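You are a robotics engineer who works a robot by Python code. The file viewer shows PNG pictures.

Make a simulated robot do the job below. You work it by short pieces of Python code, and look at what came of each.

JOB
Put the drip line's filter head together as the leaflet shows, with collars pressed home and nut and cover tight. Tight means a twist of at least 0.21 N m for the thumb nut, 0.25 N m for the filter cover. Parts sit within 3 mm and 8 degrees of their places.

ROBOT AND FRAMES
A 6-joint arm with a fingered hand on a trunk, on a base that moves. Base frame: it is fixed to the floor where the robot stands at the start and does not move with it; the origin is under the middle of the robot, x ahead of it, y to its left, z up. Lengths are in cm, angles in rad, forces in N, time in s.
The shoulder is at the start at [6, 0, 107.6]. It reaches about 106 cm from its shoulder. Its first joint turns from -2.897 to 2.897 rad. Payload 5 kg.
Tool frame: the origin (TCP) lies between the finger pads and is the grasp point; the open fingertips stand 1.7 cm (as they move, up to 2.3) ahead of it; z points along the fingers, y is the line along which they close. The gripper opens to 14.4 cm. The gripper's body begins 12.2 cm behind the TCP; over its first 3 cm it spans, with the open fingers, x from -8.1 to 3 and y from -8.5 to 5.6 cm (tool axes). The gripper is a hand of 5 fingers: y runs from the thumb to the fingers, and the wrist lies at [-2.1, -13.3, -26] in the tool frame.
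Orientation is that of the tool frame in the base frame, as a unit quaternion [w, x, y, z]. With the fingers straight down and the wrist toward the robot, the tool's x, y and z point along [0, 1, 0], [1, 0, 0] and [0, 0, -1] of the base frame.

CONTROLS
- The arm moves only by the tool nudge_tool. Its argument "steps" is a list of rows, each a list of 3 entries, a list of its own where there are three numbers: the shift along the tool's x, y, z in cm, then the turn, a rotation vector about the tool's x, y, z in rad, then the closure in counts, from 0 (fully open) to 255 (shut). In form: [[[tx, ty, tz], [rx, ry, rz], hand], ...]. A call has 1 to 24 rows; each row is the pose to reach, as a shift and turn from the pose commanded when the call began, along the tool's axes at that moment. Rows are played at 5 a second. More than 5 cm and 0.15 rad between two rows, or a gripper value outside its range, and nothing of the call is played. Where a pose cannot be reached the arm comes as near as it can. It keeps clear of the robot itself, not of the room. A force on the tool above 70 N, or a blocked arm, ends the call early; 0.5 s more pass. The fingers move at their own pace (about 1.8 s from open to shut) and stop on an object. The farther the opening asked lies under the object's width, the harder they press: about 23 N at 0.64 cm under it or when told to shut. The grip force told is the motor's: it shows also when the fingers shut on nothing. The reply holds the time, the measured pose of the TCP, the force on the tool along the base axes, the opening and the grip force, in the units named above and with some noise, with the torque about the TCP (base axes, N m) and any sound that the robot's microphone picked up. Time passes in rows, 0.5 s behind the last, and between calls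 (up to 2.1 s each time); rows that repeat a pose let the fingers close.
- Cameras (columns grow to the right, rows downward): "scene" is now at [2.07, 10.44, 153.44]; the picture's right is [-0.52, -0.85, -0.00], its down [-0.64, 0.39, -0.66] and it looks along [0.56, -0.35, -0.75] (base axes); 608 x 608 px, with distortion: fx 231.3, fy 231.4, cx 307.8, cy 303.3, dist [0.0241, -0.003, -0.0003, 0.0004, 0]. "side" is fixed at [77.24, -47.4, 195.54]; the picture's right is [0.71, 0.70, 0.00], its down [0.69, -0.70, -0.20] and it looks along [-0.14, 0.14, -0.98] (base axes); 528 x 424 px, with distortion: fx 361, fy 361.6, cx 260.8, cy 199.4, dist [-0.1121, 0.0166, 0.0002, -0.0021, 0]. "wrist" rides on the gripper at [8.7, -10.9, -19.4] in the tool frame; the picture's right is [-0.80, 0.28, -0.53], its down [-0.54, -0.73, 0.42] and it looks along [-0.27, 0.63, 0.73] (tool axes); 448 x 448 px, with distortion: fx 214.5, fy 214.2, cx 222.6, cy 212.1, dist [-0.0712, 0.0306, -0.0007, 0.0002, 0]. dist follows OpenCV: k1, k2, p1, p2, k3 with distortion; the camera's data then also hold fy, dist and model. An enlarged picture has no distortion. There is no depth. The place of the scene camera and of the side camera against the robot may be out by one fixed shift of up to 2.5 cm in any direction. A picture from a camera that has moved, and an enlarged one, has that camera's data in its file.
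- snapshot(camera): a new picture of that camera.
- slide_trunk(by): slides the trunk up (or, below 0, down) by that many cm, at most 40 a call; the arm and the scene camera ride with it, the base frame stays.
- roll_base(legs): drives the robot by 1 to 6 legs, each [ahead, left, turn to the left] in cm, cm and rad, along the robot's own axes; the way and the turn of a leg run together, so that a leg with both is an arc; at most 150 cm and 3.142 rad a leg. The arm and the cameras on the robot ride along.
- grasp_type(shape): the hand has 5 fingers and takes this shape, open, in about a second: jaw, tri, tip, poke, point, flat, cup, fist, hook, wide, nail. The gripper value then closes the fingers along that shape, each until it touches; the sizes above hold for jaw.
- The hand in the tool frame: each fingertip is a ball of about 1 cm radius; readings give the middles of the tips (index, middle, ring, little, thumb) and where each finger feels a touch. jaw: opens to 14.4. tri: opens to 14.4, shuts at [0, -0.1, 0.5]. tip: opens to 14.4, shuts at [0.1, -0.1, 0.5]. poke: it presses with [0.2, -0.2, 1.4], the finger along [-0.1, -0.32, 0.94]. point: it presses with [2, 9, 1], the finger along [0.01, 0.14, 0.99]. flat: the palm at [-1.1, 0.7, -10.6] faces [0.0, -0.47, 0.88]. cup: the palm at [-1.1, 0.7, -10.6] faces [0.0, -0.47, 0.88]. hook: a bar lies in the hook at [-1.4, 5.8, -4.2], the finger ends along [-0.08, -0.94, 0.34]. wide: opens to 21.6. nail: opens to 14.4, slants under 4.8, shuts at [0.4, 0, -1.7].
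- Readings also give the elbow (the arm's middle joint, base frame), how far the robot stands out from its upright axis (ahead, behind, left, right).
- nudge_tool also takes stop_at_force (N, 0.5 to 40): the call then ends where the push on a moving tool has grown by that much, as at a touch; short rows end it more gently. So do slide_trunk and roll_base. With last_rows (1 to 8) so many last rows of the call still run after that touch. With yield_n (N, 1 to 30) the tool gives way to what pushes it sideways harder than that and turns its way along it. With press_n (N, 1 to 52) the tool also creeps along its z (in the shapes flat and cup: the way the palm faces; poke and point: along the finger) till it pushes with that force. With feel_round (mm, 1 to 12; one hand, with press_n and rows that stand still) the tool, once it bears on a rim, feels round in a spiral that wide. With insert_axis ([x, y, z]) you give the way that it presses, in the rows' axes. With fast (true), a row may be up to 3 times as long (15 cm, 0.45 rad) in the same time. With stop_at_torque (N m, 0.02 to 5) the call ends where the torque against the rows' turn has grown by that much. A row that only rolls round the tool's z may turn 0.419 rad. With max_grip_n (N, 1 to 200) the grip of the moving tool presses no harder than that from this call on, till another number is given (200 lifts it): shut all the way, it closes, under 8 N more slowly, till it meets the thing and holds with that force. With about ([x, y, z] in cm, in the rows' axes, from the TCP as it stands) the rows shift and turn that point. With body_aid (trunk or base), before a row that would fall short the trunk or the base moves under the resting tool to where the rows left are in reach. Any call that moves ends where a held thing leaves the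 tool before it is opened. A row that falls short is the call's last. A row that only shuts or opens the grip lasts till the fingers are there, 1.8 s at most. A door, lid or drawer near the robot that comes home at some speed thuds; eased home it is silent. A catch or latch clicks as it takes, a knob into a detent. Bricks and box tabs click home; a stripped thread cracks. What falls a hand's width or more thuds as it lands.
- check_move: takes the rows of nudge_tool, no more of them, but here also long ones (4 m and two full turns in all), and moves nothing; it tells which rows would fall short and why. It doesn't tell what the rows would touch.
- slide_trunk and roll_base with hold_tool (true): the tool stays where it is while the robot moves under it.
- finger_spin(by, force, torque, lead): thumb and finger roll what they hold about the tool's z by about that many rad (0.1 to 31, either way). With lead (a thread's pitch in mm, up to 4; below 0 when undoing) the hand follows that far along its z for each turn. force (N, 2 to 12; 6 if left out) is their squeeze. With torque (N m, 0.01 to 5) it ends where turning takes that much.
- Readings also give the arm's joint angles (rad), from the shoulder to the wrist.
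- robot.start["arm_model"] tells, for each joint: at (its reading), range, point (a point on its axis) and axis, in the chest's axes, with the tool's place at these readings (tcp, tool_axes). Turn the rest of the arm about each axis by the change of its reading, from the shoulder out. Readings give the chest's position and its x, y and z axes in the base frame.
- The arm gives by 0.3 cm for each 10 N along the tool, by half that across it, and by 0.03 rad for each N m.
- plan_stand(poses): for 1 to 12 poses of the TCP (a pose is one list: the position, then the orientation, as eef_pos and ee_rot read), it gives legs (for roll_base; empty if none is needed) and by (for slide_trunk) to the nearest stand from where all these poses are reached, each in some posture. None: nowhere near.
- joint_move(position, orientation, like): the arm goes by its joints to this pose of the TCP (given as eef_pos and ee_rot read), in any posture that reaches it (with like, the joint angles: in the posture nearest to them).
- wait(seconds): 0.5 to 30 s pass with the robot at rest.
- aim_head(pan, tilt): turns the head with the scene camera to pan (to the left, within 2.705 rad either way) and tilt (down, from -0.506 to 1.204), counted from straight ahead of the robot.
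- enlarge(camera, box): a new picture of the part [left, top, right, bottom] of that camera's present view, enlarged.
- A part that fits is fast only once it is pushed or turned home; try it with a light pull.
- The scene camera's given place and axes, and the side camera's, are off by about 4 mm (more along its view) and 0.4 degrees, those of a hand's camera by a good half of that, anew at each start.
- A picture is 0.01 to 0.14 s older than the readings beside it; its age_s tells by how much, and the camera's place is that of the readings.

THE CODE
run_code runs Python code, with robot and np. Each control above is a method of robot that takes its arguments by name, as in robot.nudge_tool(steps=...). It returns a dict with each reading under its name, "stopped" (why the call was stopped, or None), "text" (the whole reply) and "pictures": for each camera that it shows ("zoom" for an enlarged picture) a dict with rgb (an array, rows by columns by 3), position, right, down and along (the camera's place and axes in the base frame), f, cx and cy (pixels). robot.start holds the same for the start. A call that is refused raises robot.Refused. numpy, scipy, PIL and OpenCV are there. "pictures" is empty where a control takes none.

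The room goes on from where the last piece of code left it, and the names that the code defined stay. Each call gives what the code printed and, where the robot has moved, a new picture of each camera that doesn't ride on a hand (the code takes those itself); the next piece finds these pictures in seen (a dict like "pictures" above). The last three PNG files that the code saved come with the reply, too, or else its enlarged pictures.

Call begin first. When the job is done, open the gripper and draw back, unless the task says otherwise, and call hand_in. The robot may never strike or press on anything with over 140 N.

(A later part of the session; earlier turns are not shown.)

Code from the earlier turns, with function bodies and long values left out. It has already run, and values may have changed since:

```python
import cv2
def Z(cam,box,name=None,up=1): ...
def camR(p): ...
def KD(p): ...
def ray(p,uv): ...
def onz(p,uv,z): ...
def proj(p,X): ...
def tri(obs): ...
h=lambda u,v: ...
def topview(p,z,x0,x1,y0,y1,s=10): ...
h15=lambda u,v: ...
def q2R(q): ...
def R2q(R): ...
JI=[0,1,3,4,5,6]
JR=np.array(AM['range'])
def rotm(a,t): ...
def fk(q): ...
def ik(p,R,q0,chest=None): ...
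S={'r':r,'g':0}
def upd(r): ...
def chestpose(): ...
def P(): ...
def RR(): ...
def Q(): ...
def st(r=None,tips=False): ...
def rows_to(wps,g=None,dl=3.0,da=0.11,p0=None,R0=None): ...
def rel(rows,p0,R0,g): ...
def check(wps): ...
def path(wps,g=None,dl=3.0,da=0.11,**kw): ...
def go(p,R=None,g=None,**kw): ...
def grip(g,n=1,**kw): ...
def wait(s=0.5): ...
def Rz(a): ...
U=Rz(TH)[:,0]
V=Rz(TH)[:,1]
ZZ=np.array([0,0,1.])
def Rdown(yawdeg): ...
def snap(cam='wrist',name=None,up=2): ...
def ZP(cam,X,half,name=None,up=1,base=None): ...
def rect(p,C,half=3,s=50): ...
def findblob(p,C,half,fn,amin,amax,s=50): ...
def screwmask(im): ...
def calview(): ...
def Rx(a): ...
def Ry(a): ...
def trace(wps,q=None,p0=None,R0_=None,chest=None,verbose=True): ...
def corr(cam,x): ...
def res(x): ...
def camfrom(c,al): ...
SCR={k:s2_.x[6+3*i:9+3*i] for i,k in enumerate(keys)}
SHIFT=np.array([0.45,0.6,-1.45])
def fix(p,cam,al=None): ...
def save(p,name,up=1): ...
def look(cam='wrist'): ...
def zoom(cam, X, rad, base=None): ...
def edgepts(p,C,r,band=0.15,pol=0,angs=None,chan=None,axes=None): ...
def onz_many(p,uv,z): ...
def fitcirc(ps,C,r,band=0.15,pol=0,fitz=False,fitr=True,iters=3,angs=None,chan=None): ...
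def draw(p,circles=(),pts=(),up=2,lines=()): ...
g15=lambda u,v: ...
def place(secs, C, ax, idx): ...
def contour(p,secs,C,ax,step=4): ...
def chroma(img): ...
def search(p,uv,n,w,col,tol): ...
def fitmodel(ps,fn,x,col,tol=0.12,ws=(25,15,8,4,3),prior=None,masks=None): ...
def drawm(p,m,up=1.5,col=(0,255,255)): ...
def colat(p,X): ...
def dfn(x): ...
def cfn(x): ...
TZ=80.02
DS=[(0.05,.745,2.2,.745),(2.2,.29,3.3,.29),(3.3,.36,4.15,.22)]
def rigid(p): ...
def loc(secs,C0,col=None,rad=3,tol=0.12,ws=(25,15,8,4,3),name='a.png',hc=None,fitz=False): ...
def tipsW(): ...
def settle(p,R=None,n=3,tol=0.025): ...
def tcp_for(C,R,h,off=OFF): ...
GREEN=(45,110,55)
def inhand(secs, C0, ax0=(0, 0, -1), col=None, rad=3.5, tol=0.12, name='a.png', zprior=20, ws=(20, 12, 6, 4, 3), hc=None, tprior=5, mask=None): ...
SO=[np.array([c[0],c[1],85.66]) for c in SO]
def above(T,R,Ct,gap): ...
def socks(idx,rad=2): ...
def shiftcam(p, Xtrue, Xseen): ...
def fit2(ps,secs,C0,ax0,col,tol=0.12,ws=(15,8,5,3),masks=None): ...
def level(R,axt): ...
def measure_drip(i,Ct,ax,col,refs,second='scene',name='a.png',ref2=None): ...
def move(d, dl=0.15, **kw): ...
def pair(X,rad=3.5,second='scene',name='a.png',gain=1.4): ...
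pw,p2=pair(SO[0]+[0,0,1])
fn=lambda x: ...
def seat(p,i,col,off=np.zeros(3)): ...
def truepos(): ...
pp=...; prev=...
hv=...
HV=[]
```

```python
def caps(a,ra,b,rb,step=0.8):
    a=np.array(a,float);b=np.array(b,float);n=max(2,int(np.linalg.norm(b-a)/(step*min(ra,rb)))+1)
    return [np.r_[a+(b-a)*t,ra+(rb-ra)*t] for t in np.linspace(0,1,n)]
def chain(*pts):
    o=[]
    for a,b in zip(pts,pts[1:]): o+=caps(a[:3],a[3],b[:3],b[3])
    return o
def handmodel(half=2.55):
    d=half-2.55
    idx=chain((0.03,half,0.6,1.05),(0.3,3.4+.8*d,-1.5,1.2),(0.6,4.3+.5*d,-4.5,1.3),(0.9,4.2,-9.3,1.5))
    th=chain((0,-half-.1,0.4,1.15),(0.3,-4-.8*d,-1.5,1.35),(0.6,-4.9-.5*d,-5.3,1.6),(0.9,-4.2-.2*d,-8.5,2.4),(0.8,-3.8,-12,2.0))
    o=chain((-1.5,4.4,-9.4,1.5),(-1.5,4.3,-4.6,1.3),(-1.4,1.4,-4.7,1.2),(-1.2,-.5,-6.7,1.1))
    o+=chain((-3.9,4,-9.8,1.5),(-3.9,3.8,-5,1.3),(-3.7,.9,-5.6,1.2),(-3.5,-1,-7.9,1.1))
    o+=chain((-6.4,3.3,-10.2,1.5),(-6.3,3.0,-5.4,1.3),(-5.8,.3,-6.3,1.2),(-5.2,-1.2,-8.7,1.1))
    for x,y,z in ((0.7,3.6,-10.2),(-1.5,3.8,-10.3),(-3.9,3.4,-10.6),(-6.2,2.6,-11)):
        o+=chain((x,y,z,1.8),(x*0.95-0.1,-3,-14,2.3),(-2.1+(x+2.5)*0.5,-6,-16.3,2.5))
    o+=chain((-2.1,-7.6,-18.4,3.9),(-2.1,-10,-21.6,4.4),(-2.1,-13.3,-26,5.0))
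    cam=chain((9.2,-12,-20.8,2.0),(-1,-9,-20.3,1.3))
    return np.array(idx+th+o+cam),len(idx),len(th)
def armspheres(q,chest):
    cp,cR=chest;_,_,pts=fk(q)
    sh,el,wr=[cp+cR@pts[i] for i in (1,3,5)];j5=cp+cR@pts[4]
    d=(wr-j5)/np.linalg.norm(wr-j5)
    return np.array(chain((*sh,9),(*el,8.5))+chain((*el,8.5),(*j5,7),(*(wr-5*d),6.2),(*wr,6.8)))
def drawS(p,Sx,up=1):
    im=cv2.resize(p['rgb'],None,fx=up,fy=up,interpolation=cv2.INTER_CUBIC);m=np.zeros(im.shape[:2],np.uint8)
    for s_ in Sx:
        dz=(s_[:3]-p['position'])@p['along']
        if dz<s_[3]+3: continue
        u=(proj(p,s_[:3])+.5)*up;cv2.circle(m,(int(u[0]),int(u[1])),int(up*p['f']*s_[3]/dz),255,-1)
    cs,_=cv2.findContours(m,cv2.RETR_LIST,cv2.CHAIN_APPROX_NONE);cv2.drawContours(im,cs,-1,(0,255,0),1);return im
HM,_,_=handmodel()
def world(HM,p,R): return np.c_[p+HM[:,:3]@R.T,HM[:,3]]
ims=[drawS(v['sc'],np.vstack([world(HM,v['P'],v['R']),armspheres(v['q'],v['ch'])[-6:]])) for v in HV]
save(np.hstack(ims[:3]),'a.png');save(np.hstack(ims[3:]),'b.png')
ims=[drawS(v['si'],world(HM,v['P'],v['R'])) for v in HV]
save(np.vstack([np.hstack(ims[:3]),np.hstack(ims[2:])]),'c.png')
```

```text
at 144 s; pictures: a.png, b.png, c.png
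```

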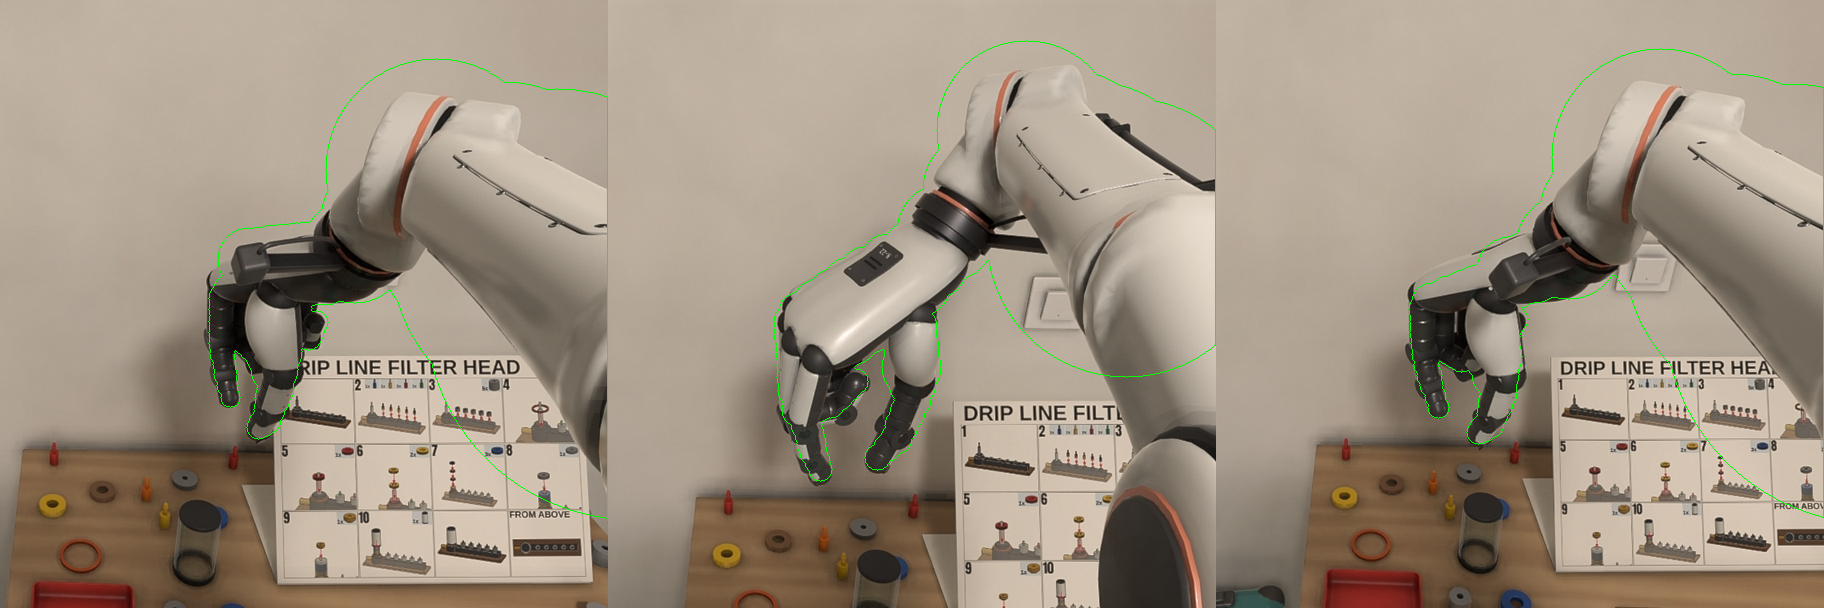

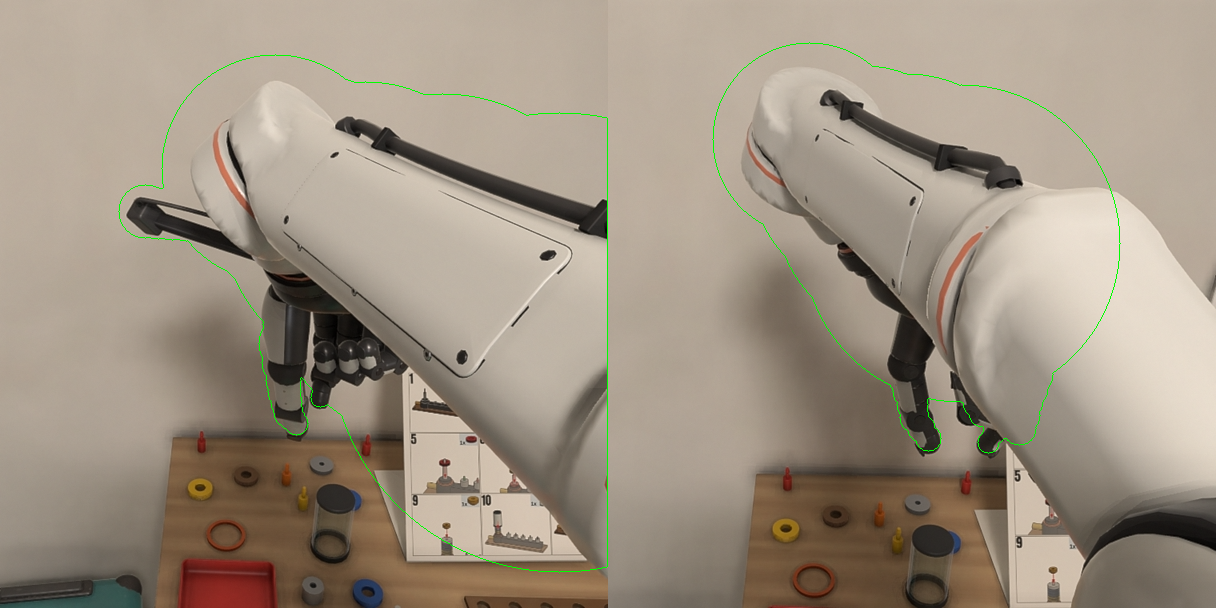

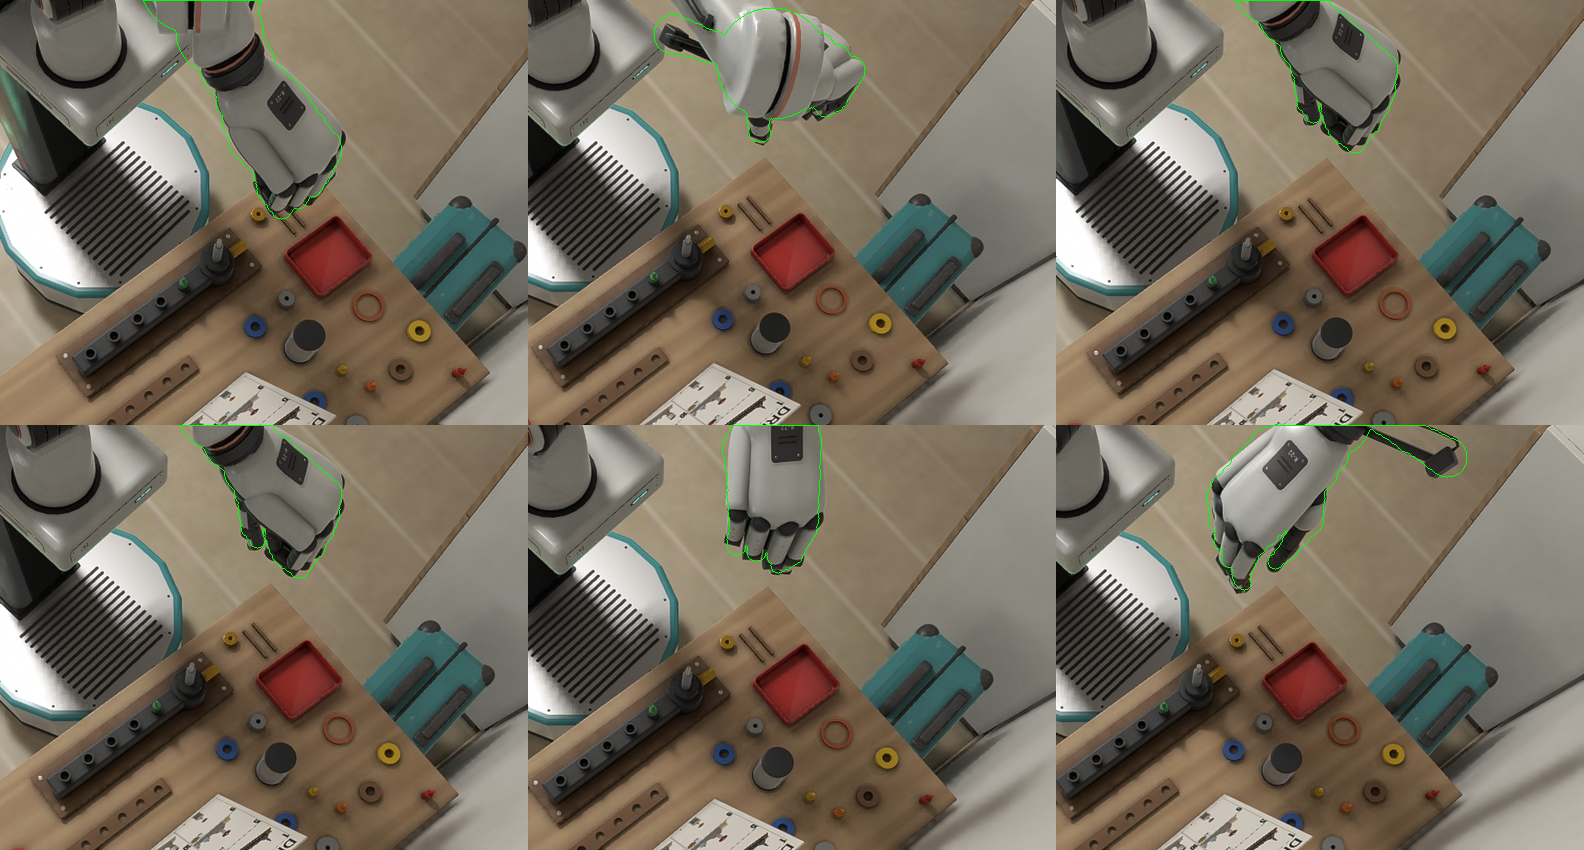

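```python
wp=[((58,-2,118),Rdown(-30)),((74,4,106),Rdown(-20))]
ok,_=trace(wp)
if ok: path(wp)
wait(.5);bL=look();save(bL,'a.png',2)
zL=zoom('wrist',[88,-18,90],18,bL);save(zL,'b.png',2)
upd(robot.aim_head(pan=-0.3,tilt=0.7))
```

```text
trace: err 0.00 step 0.10 minJ6 0.85 margins [2.68 1.3  0.76 1.46 0.64 1.94] end [-0.12  0.31  0.    1.55 -0.64  0.85  0.48]
at 150 s; pictures: scene, side, a.png, b.png
```

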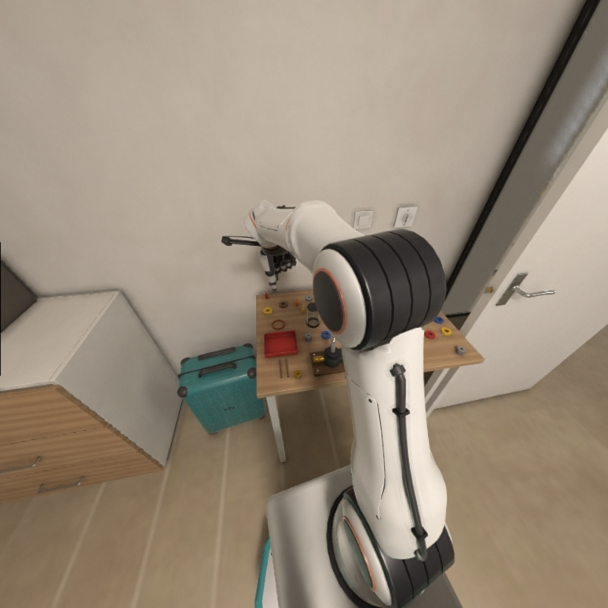

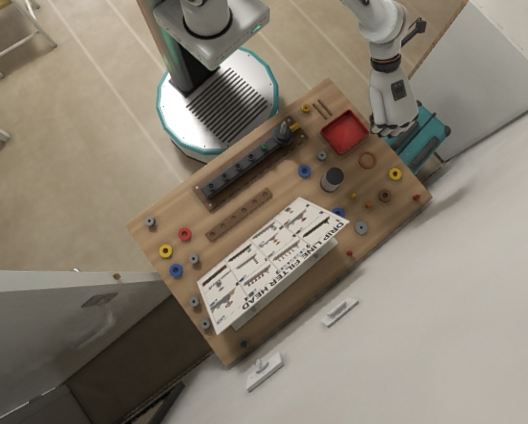

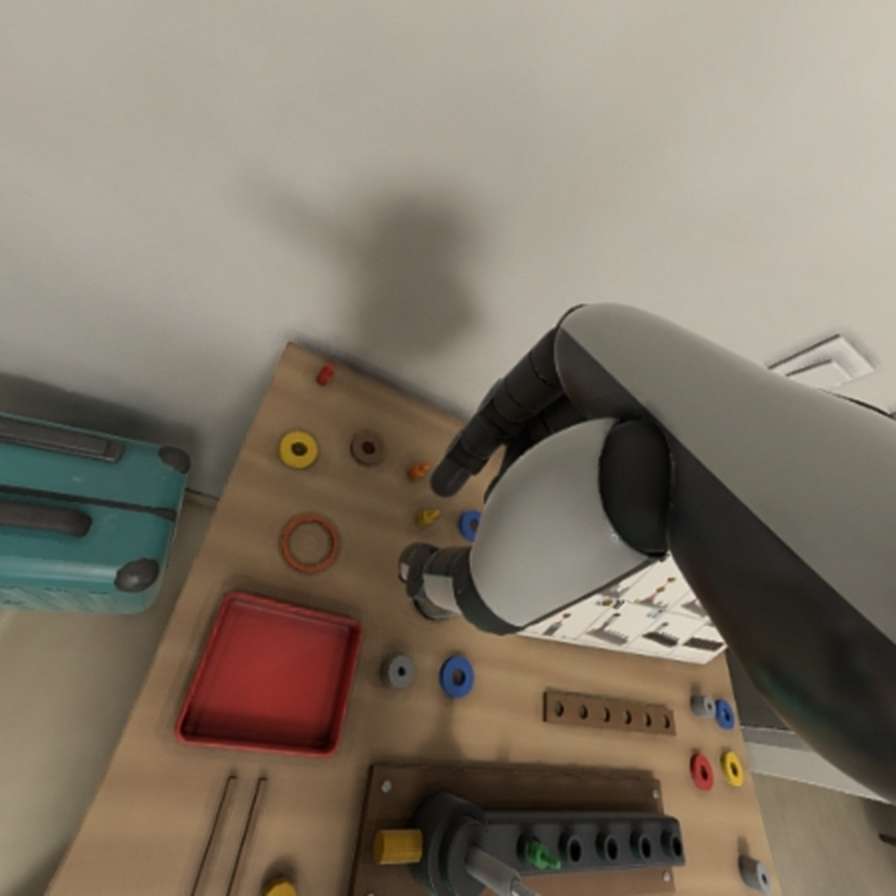

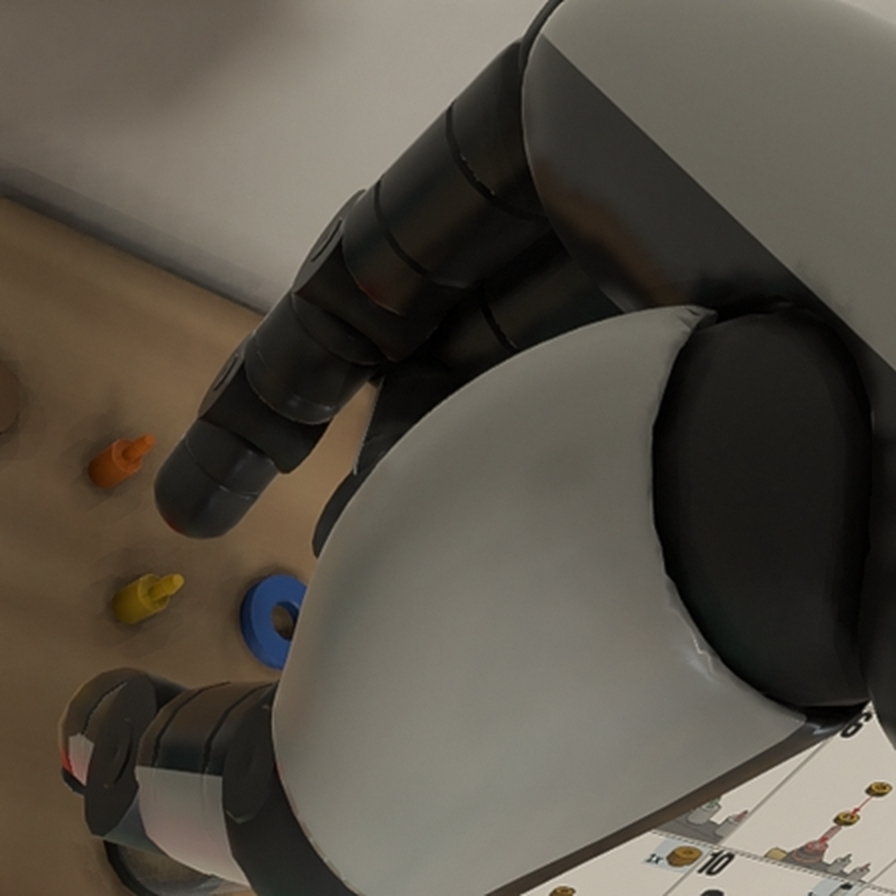

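```python
YEL=(190,150,30);RED=(160,35,35);BLUE=(35,70,140);ORA=(200,95,30)
PARTS={}
def guess(x,y): return np.array([x+SHIFT[0],y+SHIFT[1],TZ])
SV=[{k:zoom('wrist',guess(*xy)+[0,0,1],3.5,bL) for k,xy in dict(redA=(96.7,4.6),yd=(81.5,-9.7),orange=(87.2,-8.4),y1=(86.8,6.25),oring=(77,3.4),b1=(64.7,-14.5),c1=(65.3,-7)).items()}]
wp=[((80,0,101),Rdown(-80))]
ok,_=trace(wp)
if ok: path(wp)
wait(.5);bL2=look();save(bL2,'a.png',2)
zL=zoom('wrist',[88,-25,92],20,bL2);save(zL,'b.png',2)
```

```text
trace: err 0.00 step 0.12 minJ6 0.86 margins [2.68 1.2  0.79 1.66 1.07 1.91] end [-0.18  0.86  0.    0.82 -1.21  1.79  1.08]
at 153 s; pictures: scene, side, a.png, b.png
```

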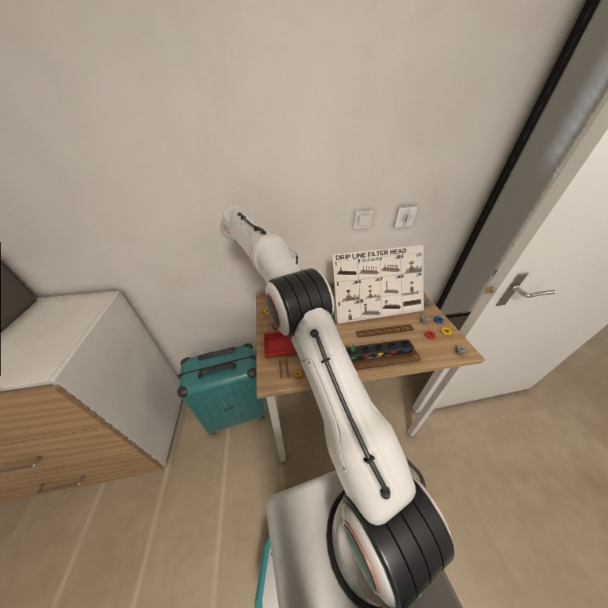

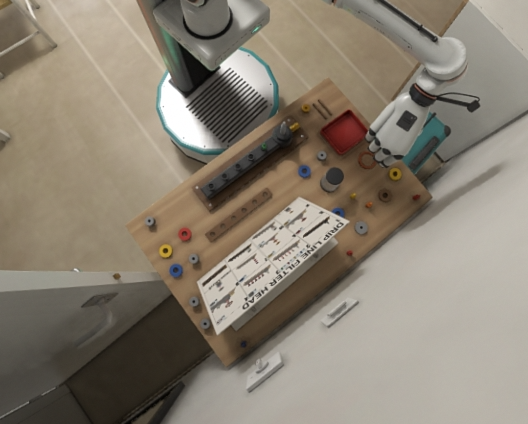

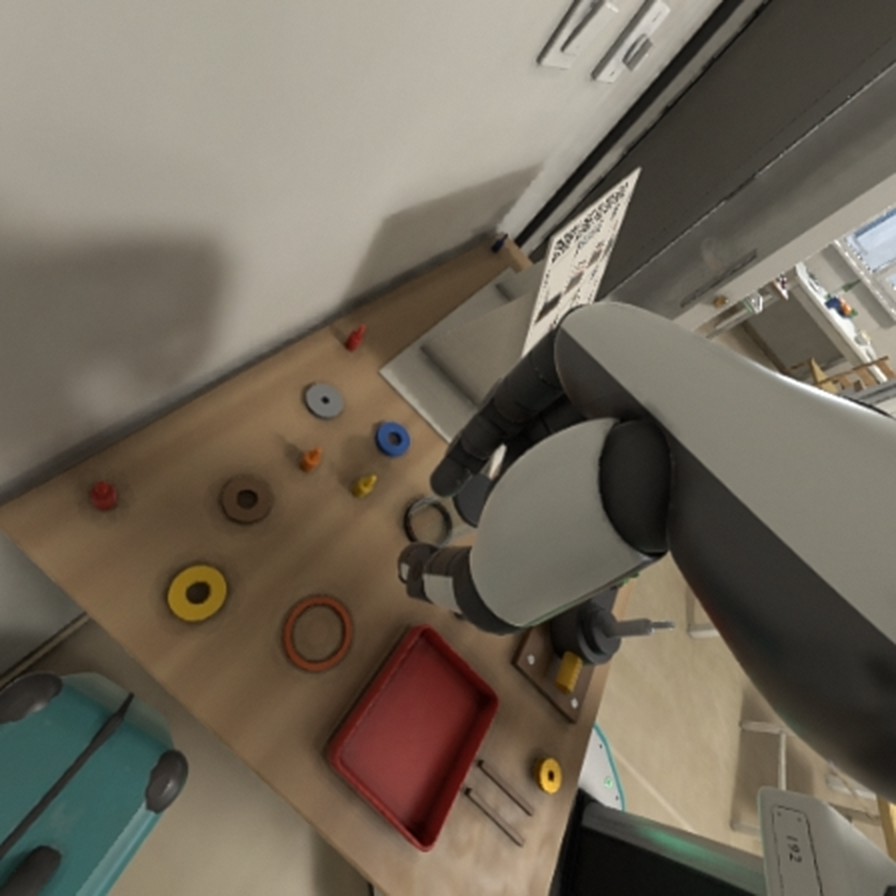

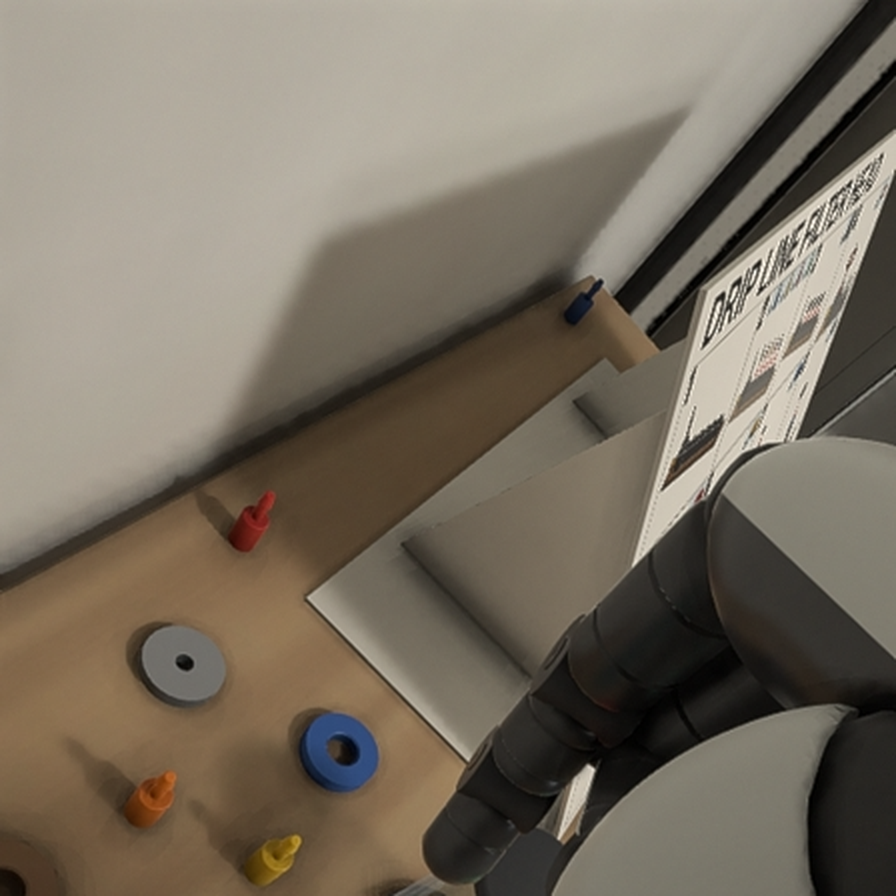

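```python
SV.append({k:zoom('wrist',guess(*xy)+[0,0,1],3.5,bL2) for k,xy in dict(redA=(96.7,4.6),redB=(92.9,-23.9),bd=(88.6,-66.2),yd=(81.5,-9.7),orange=(87.2,-8.4),y1=(86.8,6.25),oring=(77,3.4),b2=(82,-17.1),plate=(90.4,-15.1),brown=(89.06,-1.85),nut=(50,1.9)).items()})
ims=[]
for k,xy,col in [('redA',(96.7,4.6),RED),('redB',(92.9,-23.9),RED),('yd',(81.5,-9.7),YEL),('orange',(87.2,-8.4),ORA),('bd',(88.6,-66.2),(20,35,70))]:
    ps=[v[k] for v in SV if k in v];fn=lambda x:(DS,np.r_[x,TZ],ZZ)
    x,e=fitmodel(ps,fn,guess(*xy)[:2],col,0.1 if k!='bd' else 0.12,ws=(40,25,12,6,3));PARTS[k]=fn(x)[1];print(k,x,e);ims.append(drawm(ps[-1],fn(x),0.8))
for k,xy,col in [('y1',(86.8,6.25),YEL),('b1',(64.7,-14.5),BLUE),('b2',(82,-17.1),BLUE),('plate',(90.4,-15.1),(120,120,120)),('oring',(77,3.4),(170,75,40))]:
    ps=[v[k] for v in SV if k in v];fn=lambda x:([(0,x[2],x[3],x[2])],np.r_[x[:2],TZ],ZZ);x0_=np.r_[guess(*xy)[:2],2 if k!='oring' else 2.9,0.9 if k!='oring' else 0.4]
    x,e=fitmodel(ps,fn,x0_,col,0.06,ws=(40,25,12,6,3),prior=lambda y:(y-x0_)*2);PARTS[k]=fn(x)[1];print(k,x,e);ims.append(drawm(ps[-1],fn(x),0.8))
save(np.vstack([np.hstack(ims[:5]),np.hstack(ims[5:])]),'a.png')
zs_=Z('wrist',[255,0,345,90],'b.png',2);zs_=fix(zs_,'wrist')
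```

```text
redA [97.387  5.699] (0.66, [119, 97], 0.74)
redB [ 93.511 -23.116] (0.53, [134], 0.89)
yd [82.071 -8.874] (0.69, [118, 116], 0.69)
orange [87.715 -7.454] (0.55, [118, 113], 0.76)
bd [ 89.202 -65.594] (0.43, [70], 0.93)
y1 [87.328  6.991  1.986  0.962] (0.46, [193, 207], 0.95)
b1 [ 65.183 -13.74    1.986   0.902] (0.04, [153], 0.98)
b2 [ 82.472 -16.461   1.986   0.895] (0.02, [157], 0.98)
plate [ 90.902 -14.345   1.987   0.807] (0.04, [172], 0.98)
oring [77.466  4.107  2.872  0.607] (0.49, [284, 271], 0.86)
at 153 s; pictures: a.png, b.png
```

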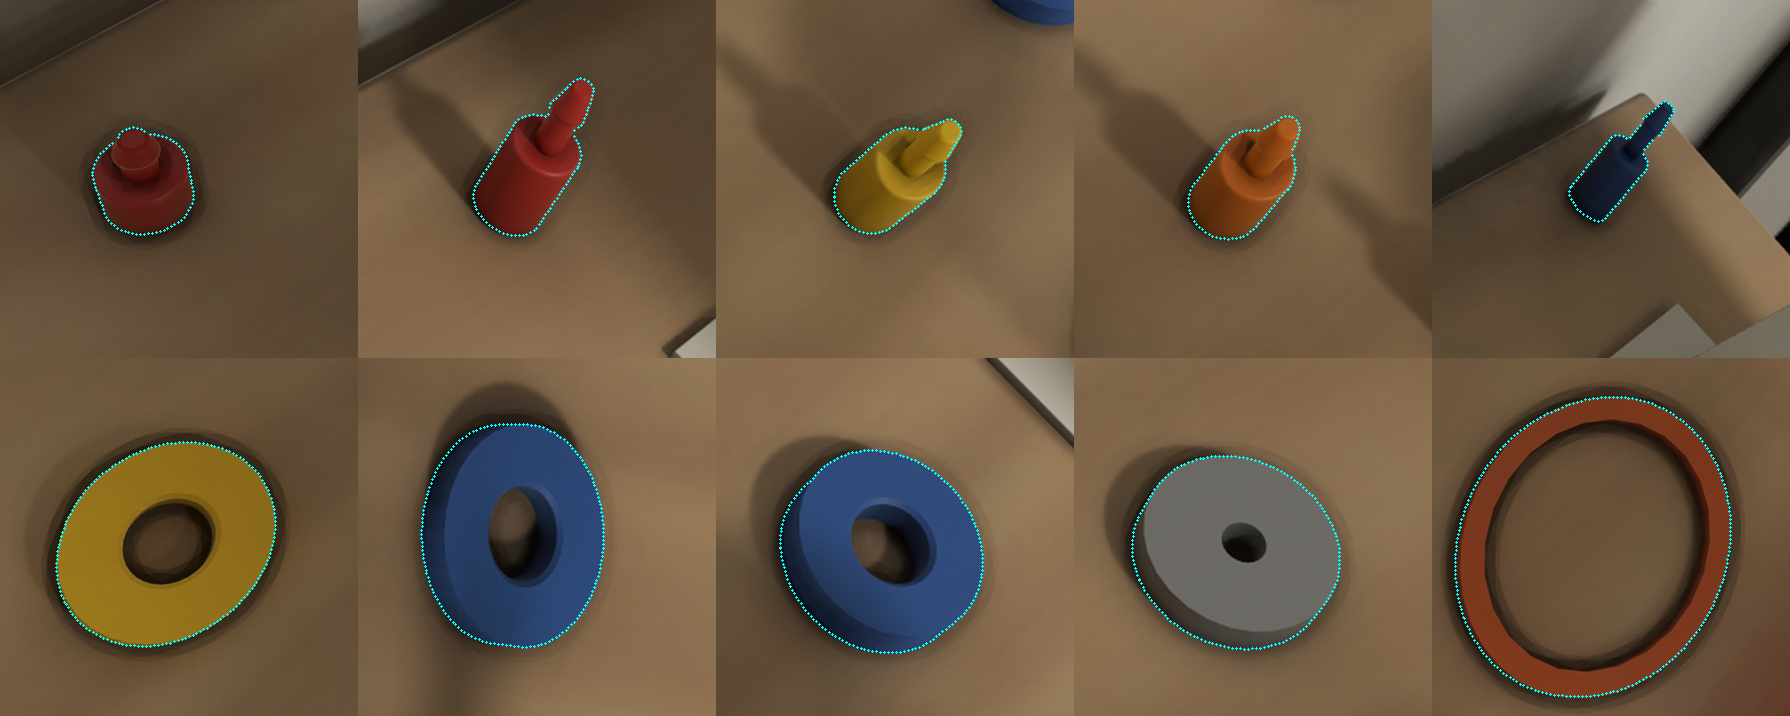

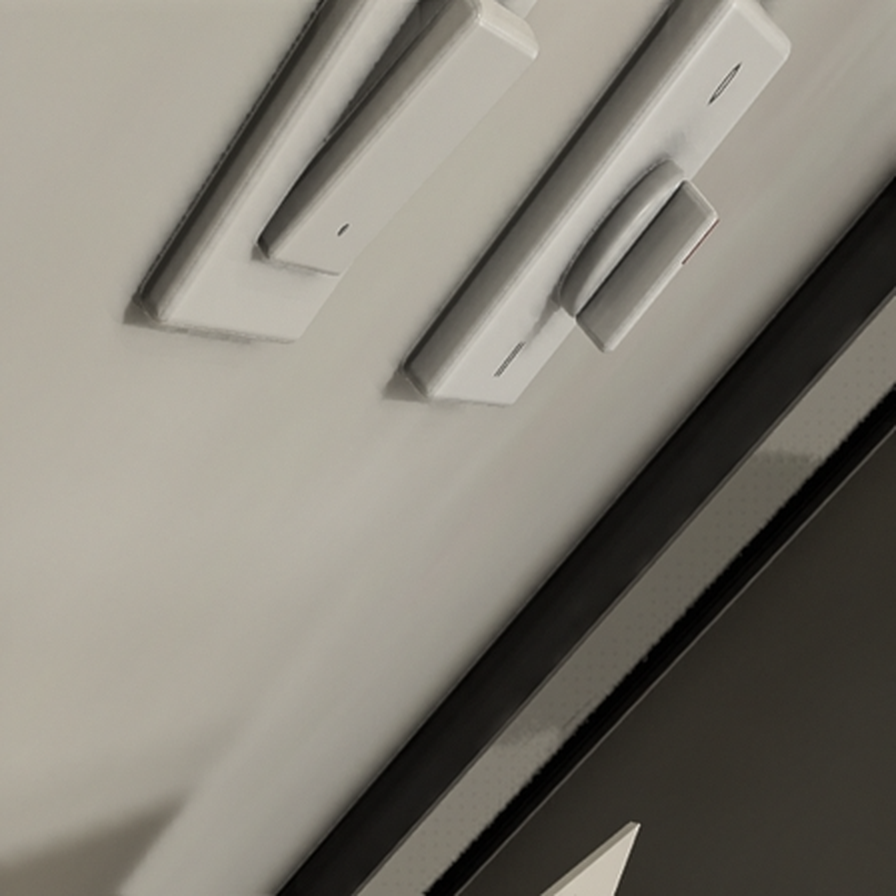

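```python
def uvz(X): X=np.array(X);return np.stack([X@U,X@V,X[...,2]],-1)
def xyz(u,v,z): return u*U+v*V+z*ZZ
def onv(p,uv,v):
    o,d=ray(p,uv);return o+d*(v-o@V)/(d@V)
for nm,px in [('BL corner',(0,507)),]: pass
print('table back edge',[uvz(onz(zL,h(*q),TZ)) for q in [(0,592),(250,460),(592,277)]])
print('foot',[uvz(onz(zL,h(*q),TZ+.5)) for q in [(307,598),(608,359),(405,543),(576,402)]])
for nm,X in dict(TL=[84.254,-23.4,108.172],TR=[80.355,-64.9,108.045],BL=[69.425,-22.022,82.41],BR=[65.44,-63.154,82.453],s1TL=[95.623,-37.626,120.858],s1TR=[94.355,-45.563,120.721],s2TL=[92.92,-56.754,121.456],s2TR=[91.543,-65.533,121.304],s2BR=[91.859,-66.292,111.948],latch=[51.728,-74.588,101.579]).items(): print(nm,uvz(np.array(X)+SHIFT))
print('TL by wrist',uvz(onv(zL,h(704,288),-11.6)),'TR',uvz(onv(zs_,h(635,824),-53.3)))
print('sw1 back/front',uvz(onv(zs_,h(139,297),-24.4)),uvz(onv(zs_,h(160,322),-24.4)))
print('sw2 back/front',uvz(onv(zs_,h(404,370),-43.8)),uvz(onv(zs_,h(428,398),-43.8)),'knob',uvz(onv(zs_,h(608,352),-48)),uvz(onv(zs_,h(718,220),-48)))
for k,v in PARTS.items(): print(k,uvz(v))
print('door',uvz(np.array([[52.3,-89.5,0],[45.1,-162.7,0],[49.9,-88.2,0],[47.6,-104.2,0]])))
```

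```text
table back edge [array([99.485,  1.572, 80.02 ]), array([ 99.358, -15.328,  80.02 ]), array([ 99.204, -61.363,  80.02 ])]
foot [array([ 91.126, -10.97 ,  80.52 ]), array([ 92.366, -52.744,  80.52 ]), array([ 90.325, -19.558,  80.52 ]), array([ 91.071, -44.535,  80.52 ])]
TL [ 86.953 -11.564 106.722]
TR [ 88.497 -53.218 106.595]
BL [ 72.071 -12.131  80.96 ]
BR [ 73.482 -53.431  81.003]
s1TL [100.08  -24.187 119.408]
s1TR [ 99.857 -32.221 119.271]
s2TL [ 99.893 -43.504 120.006]
s2TR [ 99.672 -52.387 119.854]
s2BR [100.085 -53.099 110.498]
latch [ 61.377 -66.555 100.129]
TL by wrist [ 87.174 -11.6   106.323] TR [ 88.516 -53.3   106.343]
sw1 back/front [100.605 -24.4   110.968] [100.003 -24.4   110.966]
sw2 back/front [100.391 -43.8   110.497] [ 99.459 -43.8   110.505] knob [ 97.389 -48.    113.342] [ 97.343 -48.    116.512]
redA [95.813 18.345 80.02 ]
redB [ 95.726 -10.73   80.02 ]
yd [82.528  1.9   80.02 ]
orange [87.939  4.044 80.02 ]
bd [ 96.991 -53.407  80.02 ]
y1 [85.671 18.315 80.02 ]
b1 [66.418 -5.126 80.02 ]
b2 [83.914 -5.57  80.02 ]
plate [91.996 -2.373 80.02 ]
oring [76.27 14.17 80.02]
door [[  63.52   -81.919    0.   ]
 [  65.924 -155.433    0.   ]
 [  60.971  -80.943    0.   ]
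 [  60.777  -97.106    0.   ]]
at 153 s; pictures: none, as the robot has not moved
```

```python
s0=robot.start['pictures']['scene'];s0=fix(s0,'scene');sd0=fix(robot.start['pictures']['side'],'side')
print('shelf',tri([(s0,(250,453)),(sd0,(268,12))]),[onz(s0,q,90.4) for q in [(250,453),(345,390),(290,575)]])
def onu(p,uv,u):
    o,d=ray(p,uv);return o+d*(u-o@U)/(d@U)
print('black strip',[uvz(onu(s0,q,99)) for q in [(453,0),(400,200),(381,250)]])
UV=np.array([U,V,ZZ]).T
BOX={}
def addbox(n,c,hs,R=np.eye(3)): BOX[n]=(UV@np.array(c,float),np.array(hs,float),UV@R)
def aabb(n,u0,u1,v0,v1,z0,z1): addbox(n,[(u0+u1)/2,(v0+v1)/2,(z0+z1)/2],[(u1-u0)/2,(v1-v0)/2,(z1-z0)/2])
aabb('table',44.7,99.4,-62,23.7,70,TZ);aabb('wall',100.3,120,-200,200,0,250)
aabb('sw1',97.8,101,-33,-23.8,110.5,120);aabb('sw2',99.2,101,-53.2,-43.3,110.3,120.2);aabb('knob',96.8,101,-50.5,-45.8,112.7,117.7)
aabb('strip',96,101,-200,-76,0,250)
aabb('door',59,64.5,-160,-65.8,0,205);aabb('handle',52.5,71,-86,-69.5,97,105)
TLc,TRc,BLc,BRc=[np.array(x) for x in ([87.1,-11.6,106.5],[88.5,-53.3,106.5],[72.07,-12.13,80.96],[73.48,-53.43,81.0])]
e2=(TLc+BLc-TRc-BRc);e2/=np.linalg.norm(e2);e3=TLc+TRc-BLc-BRc;e3-=e2*(e3@e2);e3/=np.linalg.norm(e3);e1=np.cross(e2,e3)
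addbox('leaflet',(TLc+TRc+BLc+BRc)/4+0.2*e1,[0.5,21.1,15.2],np.array([e1,e2,e3]).T)
Rl=Rz(np.radians(1.8))
addbox('foot',[82.3,-32.2,80.2],[9.6,21.1,0.35],Rl)
addbox('gus1',[85.3,-19.7,90],[5.2,0.4,10],Rl);addbox('gus2',[86,-44.7,90],[5.2,0.4,10],Rl)
addbox('gus1b',[79,-19.9,85],[3,0.4,5],Rl);addbox('gus2b',[80,-44.9,85],[3,0.4,5],Rl)
u_=float(uvz(SO[2])[0]);print([uvz(s) for s in SO],uvz(np.array([52.23,-11.12,0])),[uvz(s) for s in SCR.values()])
aabb('plateB',u_-4.8,u_+4.8,-37.7,3.1,80,81.3);aabb('bar',u_-1.7,u_+1.7,-34.8,-5,80,84.5)
aabb('rack',62.5,66.7,-43.5,-17.5,80,80.8);aabb('tray',58.5,69.8,7.3,22.3,80,82.8)
SPX=np.array([52.23,-11.12,0])
CYL={'head':(SPX,3.4,85.3),'boss':(SPX,2.4,86.6),'rod':(SPX,0.75,92),'stud':(SPX,0.4,94.5)}
for i in range(5): CYL['so%d'%i]=(SO[i],1.1,85.66)
PARTS.update(c1=np.array([65.8,-6.3,TZ]),c2=np.array([41.69,-60.54,TZ]),c3=guess(59.7,-59.07),c4=guess(69.12,-67.9),c5=guess(76.15,-70.1),b3=guess(58.24,-65.7),y2=guess(51.53,-63.87),rd=guess(51.97,-55.83),brown=guess(89.06,-1.85),cover=guess(73.34,-11.63),nut=guess(50,1.94))
for k,C in PARTS.items():
    r_,h_=(0.75,4.15) if k in('redA','redB','yd','orange','bd') else (1.45,2.3) if k in('c1','c2','c3','c4','c5') else (2.9,.6) if k=='oring' else (2.95,10.2) if k=='cover' else (1.5,1.9) if k=='nut' else (2,.9)
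    CYL[k]=(C,r_,TZ+h_)
CYL['d0']=(SO[0],0.75,86.7);CYL['d0n']=(SO[0],0.37,88.7)
def clear(Sx,skip=()):
    out={}
    for n,(c,hs,R) in BOX.items():
        if n in skip: continue
        d=np.abs((Sx[:,:3]-c)@R)-hs;out[n]=(np.linalg.norm(np.maximum(d,0),axis=1)+np.minimum(d.max(1),0)-Sx[:,3]).min()
    for n,(c,r,zt) in CYL.items():
        if n in skip: continue
        d=np.c_[np.linalg.norm(Sx[:,:2]-c[:2],axis=1)-r,Sx[:,2]-zt];out[n]=(np.linalg.norm(np.maximum(d,0),axis=1)+np.minimum(d.max(1),0)-Sx[:,3]).min()
    return out
def worst(o,n=3): return [(k,round(float(v),1)) for k,v in sorted(o.items(),key=lambda kv:kv[1])[:n]]
def Rg_(yaw,beta,alpha=0): return Rdown(yaw)@Rx(alpha)@Ry(beta)
def search_grasp(k,h=1.7,half=2.3,betas=range(-60,61,5),yaws=range(-180,180,5),alphas=(0,),top=8):
    HMx,ni,nt=handmodel(half);HMx=np.vstack([HMx,[[-2.1,-13.3,-26,6.8]]]);res=[]
    tipmask=HMx[:,2]>-1.0
    for y in yaws:
        for b in betas:
            for a in alphas:
                R=Rg_(y,b,a);W=world(HMx,tcp_for(PARTS[k],R,h),R)
                o=clear(W,skip=(k,'table'));o['table']=clear(W[~tipmask])['table']+0.7
                res.append((min(o.values()),y,b,a,worst(o)))
    return res
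GS={}
for k in ('bd','redA','redB','yd'):
    GS[k]=search_grasp(k,yaws=range(-130,131,10),betas=range(-60,61,5))
    print(k)
    for lim in (10,20,30,40,50,60):
        c=[g for g in GS[k] if abs(g[2])<=lim];c.sort(key=lambda g:-g[0]);print('  ',lim,[(round(g[0],1),)+g[1:3] for g in c[:4]],c[0][4])
```

```text
shelf (array([17.94 , 17.393, 87.89 ]), [0.089, 0.089]) [array([17.385, 17.217, 90.4  ]), array([17.361, -9.635, 90.4  ]), array([-2.763, 17.988, 90.4  ])]
black strip [array([ 99.   , -85.71 , 158.652]), array([ 99.   , -89.44 ,  91.635]), array([ 99.   , -86.043,  58.986])]
[array([ 53.22, -11.67,  85.66]), array([ 53.218, -16.875,  85.66 ]), array([ 53.21 , -22.085,  85.66 ]), array([ 53.202, -27.3  ,  85.66 ]), array([ 53.199, -32.527,  85.66 ])] [53.234 -4.217  0.   ] [array([49.584,  1.765, 81.238]), array([56.755,  1.741, 81.292]), array([ 49.512, -36.216,  81.328]), array([ 56.714, -36.228,  81.379])]
bd
   10 [(np.float64(-2.2), -20, 10), (np.float64(-2.6), -10, 10), (np.float64(-2.6), -20, 5), (np.float64(-2.6), -10, 5)] [('wall', -2.2), ('leaflet', -2.2), ('foot', 1.4)]
   20 [(np.float64(-0.9), 100, -20), (np.float64(-1.6), 90, -20), (np.float64(-1.7), -30, 20), (np.float64(-1.9), -20, 20)] [('wall', -0.9), ('strip', 1.3), ('foot', 2.7)]
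   30 [(np.float64(0.5), 100, -30), (np.float64(-0.2), 90, -30), (np.float64(-0.2), 100, -25), (np.float64(-0.4), 110, -30)] [('wall', 0.5), ('strip', 2.1), ('foot', 2.5)]
   40 [(np.float64(1.5), 100, -40), (np.float64(1.3), 90, -40), (np.float64(1.2), 100, -35), (np.float64(0.8), 110, -40)] [('wall', 1.5), ('foot', 2.2), ('table', 2.5)]
   50 [(np.float64(1.9), 90, -50), (np.float64(1.9), 90, -45), (np.float64(1.5), 80, -45), (np.float64(1.5), 100, -50)] [('wall', 1.9), ('foot', 2.1), ('table', 2.2)]
   60 [(np.float64(1.9), 90, -50), (np.float64(1.9), 90, -45), (np.float64(1.5), 80, -45), (np.float64(1.5), 100, -55)] [('wall', 1.9), ('foot', 2.1), ('table', 2.2)]
redA
   10 [(np.float64(1.5), -70, 10), (np.float64(1.1), -70, 5), (np.float64(1.1), -80, 10), (np.float64(0.9), -60, 10)] [('wall', 1.5), ('table', 3.1), ('brown', 4.2)]
   20 [(np.float64(2.8), -90, 20), (np.float64(2.8), -80, 20), (np.float64(2.6), -80, 15), (np.float64(2.2), -70, 20)] [('wall', 2.8), ('table', 3.0), ('brown', 3.2)]
   30 [(np.float64(2.8), -90, 20), (np.float64(2.8), -80, 20), (np.float64(2.6), -80, 15), (np.float64(2.6), -90, 25)] [('wall', 2.8), ('table', 3.0), ('brown', 3.2)]
   40 [(np.float64(2.8), -90, 20), (np.float64(2.8), -80, 20), (np.float64(2.6), -80, 15), (np.float64(2.6), -90, 25)] [('wall', 2.8), ('table', 3.0), ('brown', 3.2)]
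   50 [(np.float64(2.8), -90, 20), (np.float64(2.8), -80, 20), (np.float64(2.6), -80, 15), (np.float64(2.6), -90, 25)] [('wall', 2.8), ('table', 3.0), ('brown', 3.2)]
   60 [(np.float64(2.8), -90, 20), (np.float64(2.8), -80, 20), (np.float64(2.6), -80, 15), (np.float64(2.6), -90, 25)] [('wall', 2.8), ('table', 3.0), ('brown', 3.2)]
redB
   10 [(np.float64(1.1), -80, 10), (np.float64(0.4), -70, 5), (np.float64(0.3), -60, 5), (np.float64(0.0), -70, 10)] [('wall', 1.1), ('gus1', 1.2), ('leaflet', 2.6)]
   20 [(np.float64(1.9), -90, 20), (np.float64(1.1), -80, 10), (np.float64(1.0), -80, 15), (np.float64(0.9), -90, 15)] [('gus1', 1.9), ('leaflet', 2.3), ('wall', 2.9)]
   30 [(np.float64(2.5), -100, 25), (np.float64(1.9), -90, 20), (np.float64(1.8), -110, 30), (np.float64(1.8), -100, 30)] [('foot', 2.5), ('gus1', 2.6), ('wall', 2.8)]
   40 [(np.float64(2.5), -100, 25), (np.float64(1.9), -90, 20), (np.float64(1.8), -110, 30), (np.float64(1.8), -100, 30)] [('foot', 2.5), ('gus1', 2.6), ('wall', 2.8)]
   50 [(np.float64(2.5), -100, 25), (np.float64(1.9), -90, 20), (np.float64(1.8), -110, 30), (np.float64(1.8), -100, 30)] [('foot', 2.5), ('gus1', 2.6), ('wall', 2.8)]
   60 [(np.float64(2.5), -100, 25), (np.float64(1.9), -90, 20), (np.float64(1.8), -110, 30), (np.float64(1.8), -100, 30)] [('foot', 2.5), ('gus1', 2.6), ('wall', 2.8)]
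yd
   10 [(np.float64(1.5), -30, -5), (np.float64(1.4), -30, -10), (np.float64(1.3), -40, -10), (np.float64(1.1), -30, 0)] [('cover', 1.5), ('orange', 1.6), ('table', 3.0)]
   20 [(np.float64(1.9), -50, -20), (np.float64(1.7), -40, -15), (np.float64(1.5), -60, -20), (np.float64(1.5), -30, -5)] [('cover', 1.9), ('orange', 2.0), ('b2', 2.8)]
   30 [(np.float64(2.3), -70, -30), (np.float64(2.2), -60, -25), (np.float64(2.1), -60, -30), (np.float64(2.0), -70, -25)] [('b2', 2.3), ('cover', 2.7), ('table', 2.7)]
   40 [(np.float64(2.3), -70, -40), (np.float64(2.3), -70, -35), (np.float64(2.3), -70, -30), (np.float64(2.2), -60, -25)] [('b2', 2.3), ('orange', 2.4), ('table', 2.5)]
   50 [(np.float64(2.3), -70, -40), (np.float64(2.3), -70, -35), (np.float64(2.3), -70, -30), (np.float64(2.2), -60, -25)] [('b2', 2.3), ('orange', 2.4), ('table', 2.5)]
   60 [(np.float64(2.3), -70, -40), (np.float64(2.3), -70, -35), (np.float64(2.3), -70, -30), (np.float64(2.2), -60, -25)] [('b2', 2.3), ('orange', 2.4), ('table', 2.5)]
at 153 s; pictures: none, as the robot has not moved
```

```python
def plan(wps,skip=(),half=2.55,q=None,p0=None,R0_=None,chest=None,held=None,verbose=True,HMx=None):
    chest=chestpose() if chest is None else chest
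    q=Q() if q is None else q;p0=P() if p0 is None else p0;R0_=RR() if R0_ is None else R0_
    HMx=handmodel(half)[0] if HMx is None else HMx
    if held is not None: HMx=np.vstack([HMx,held])
    tipmask=HMx[:,2]>-1.0
    good=True;pa,Ra=p0,R0_;cmin=99
    for j,(pb,Rb) in enumerate(wps):
        Rb=Ra if Rb is None else Rb
        rows=rows_to([(pb,Rb)],dl=2,da=0.08,p0=pa,R0=Ra);o={};oa={};em=0;sm=0;j6=9;mg=9
        for p,R in rows:
            q2,e=ik(p,R,q,chest);sm=max(sm,np.abs(q2-q).max());q=q2;em=max(em,e);j6=min(j6,abs(q[5]));mg=min(mg,np.minimum(q-JR[:,0],JR[:,1]-q)[JI].min())
            W=world(HMx,p,R);c=clear(W,skip=tuple(skip)+('table',));c['table']=clear(W[~tipmask])['table']
            for k,v in c.items(): o[k]=min(o.get(k,99),v)
            for k,v in clear(armspheres(q,chest)).items(): oa[k]=min(oa.get(k,99),v)
        g=em<0.05 and sm<0.45 and min(o.values())>0.5 and min(oa.values())>1.0;good&=g;cmin=min(cmin,min(o.values()),min(oa.values()))
        if verbose: print(j,'ok ' if g else 'BAD','err %.1f step %.2f J6 %.2f marg %.2f'%(em,sm,j6,mg),'hand',worst(o),'arm',worst(oa,2),q.round(2)[JI])
        pa,Ra=np.array(pb,float),Rb
    S['plan_q']=q;S['plan_c']=cmin
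    return good
Rg=Rg_(-45,-17);tg=tcp_for(PARTS['yd'],Rg,1.7)
wp=[(tg+[0,3,15],Rg),(tg+[0,0,4.5],Rg),(tg,Rg)]
Ri=Rg_(15,-17);ti=tcp_for(SO[2],Ri,1.7)
plan(wp+[(tg+[0,1,16],Rg),((60,-18,104),Rg_(10,-17)),(ti+[0,0,10],Ri),(ti,Ri)],skip=('yd','so2'),half=2.3)
```

```text
0 ok  err 0.0 step 0.06 J6 1.44 marg 0.82 hand [('cover', 8.1), ('leaflet', 9.9), ('wall', 11.0)] arm [('wall', 18.4), ('leaflet', 28.0)] [-0.1   0.88  0.89 -1.13  1.44  0.58]
1 ok  err 0.0 step 0.04 J6 1.22 marg 0.89 hand [('cover', 3.5), ('orange', 3.8), ('b2', 5.5)] arm [('wall', 18.0), ('cover', 18.6)] [-0.06  0.96  1.01 -1.11  1.22  0.77]
2 ok  err 0.0 step 0.03 J6 1.16 marg 0.98 hand [('orange', 1.9), ('cover', 1.9), ('table', 2.2)] arm [('cover', 14.9), ('wall', 18.0)] [-0.06  1.02  1.02 -1.12  1.16  0.85]
3 ok  err 0.0 step 0.04 J6 1.19 marg 0.85 hand [('cover', 2.2), ('orange', 2.4), ('b2', 3.7)] arm [('cover', 16.4), ('wall', 18.0)] [-0.07  0.87  0.89 -1.12  1.43  0.55]
4 ok  err 0.0 step 0.27 J6 0.50 marg 0.55 hand [('cover', 7.5), ('leaflet', 7.7), ('stud', 11.5)] arm [('wall', 20.7), ('stud', 26.6)] [ 0.36 -0.02  2.01  0.12  0.53 -0.96]
5 ok  err 0.0 step 0.13 J6 0.52 marg 0.40 hand [('so1', 11.2), ('so3', 11.2), ('stud', 11.4)] arm [('stud', 28.3), ('rod', 30.5)] [ 0.74 -0.01  2.17  0.68  0.63 -1.91]
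6 ok  err 0.0 step 0.12 J6 0.48 marg 0.32 hand [('bar', 1.8), ('so3', 2.9), ('so1', 3.1)] arm [('stud', 22.5), ('d0n', 23.3)] [ 0.74  0.17  2.25  1.18  0.48 -2.38]
at 153 s; pictures: none, as the robot has not moved
```

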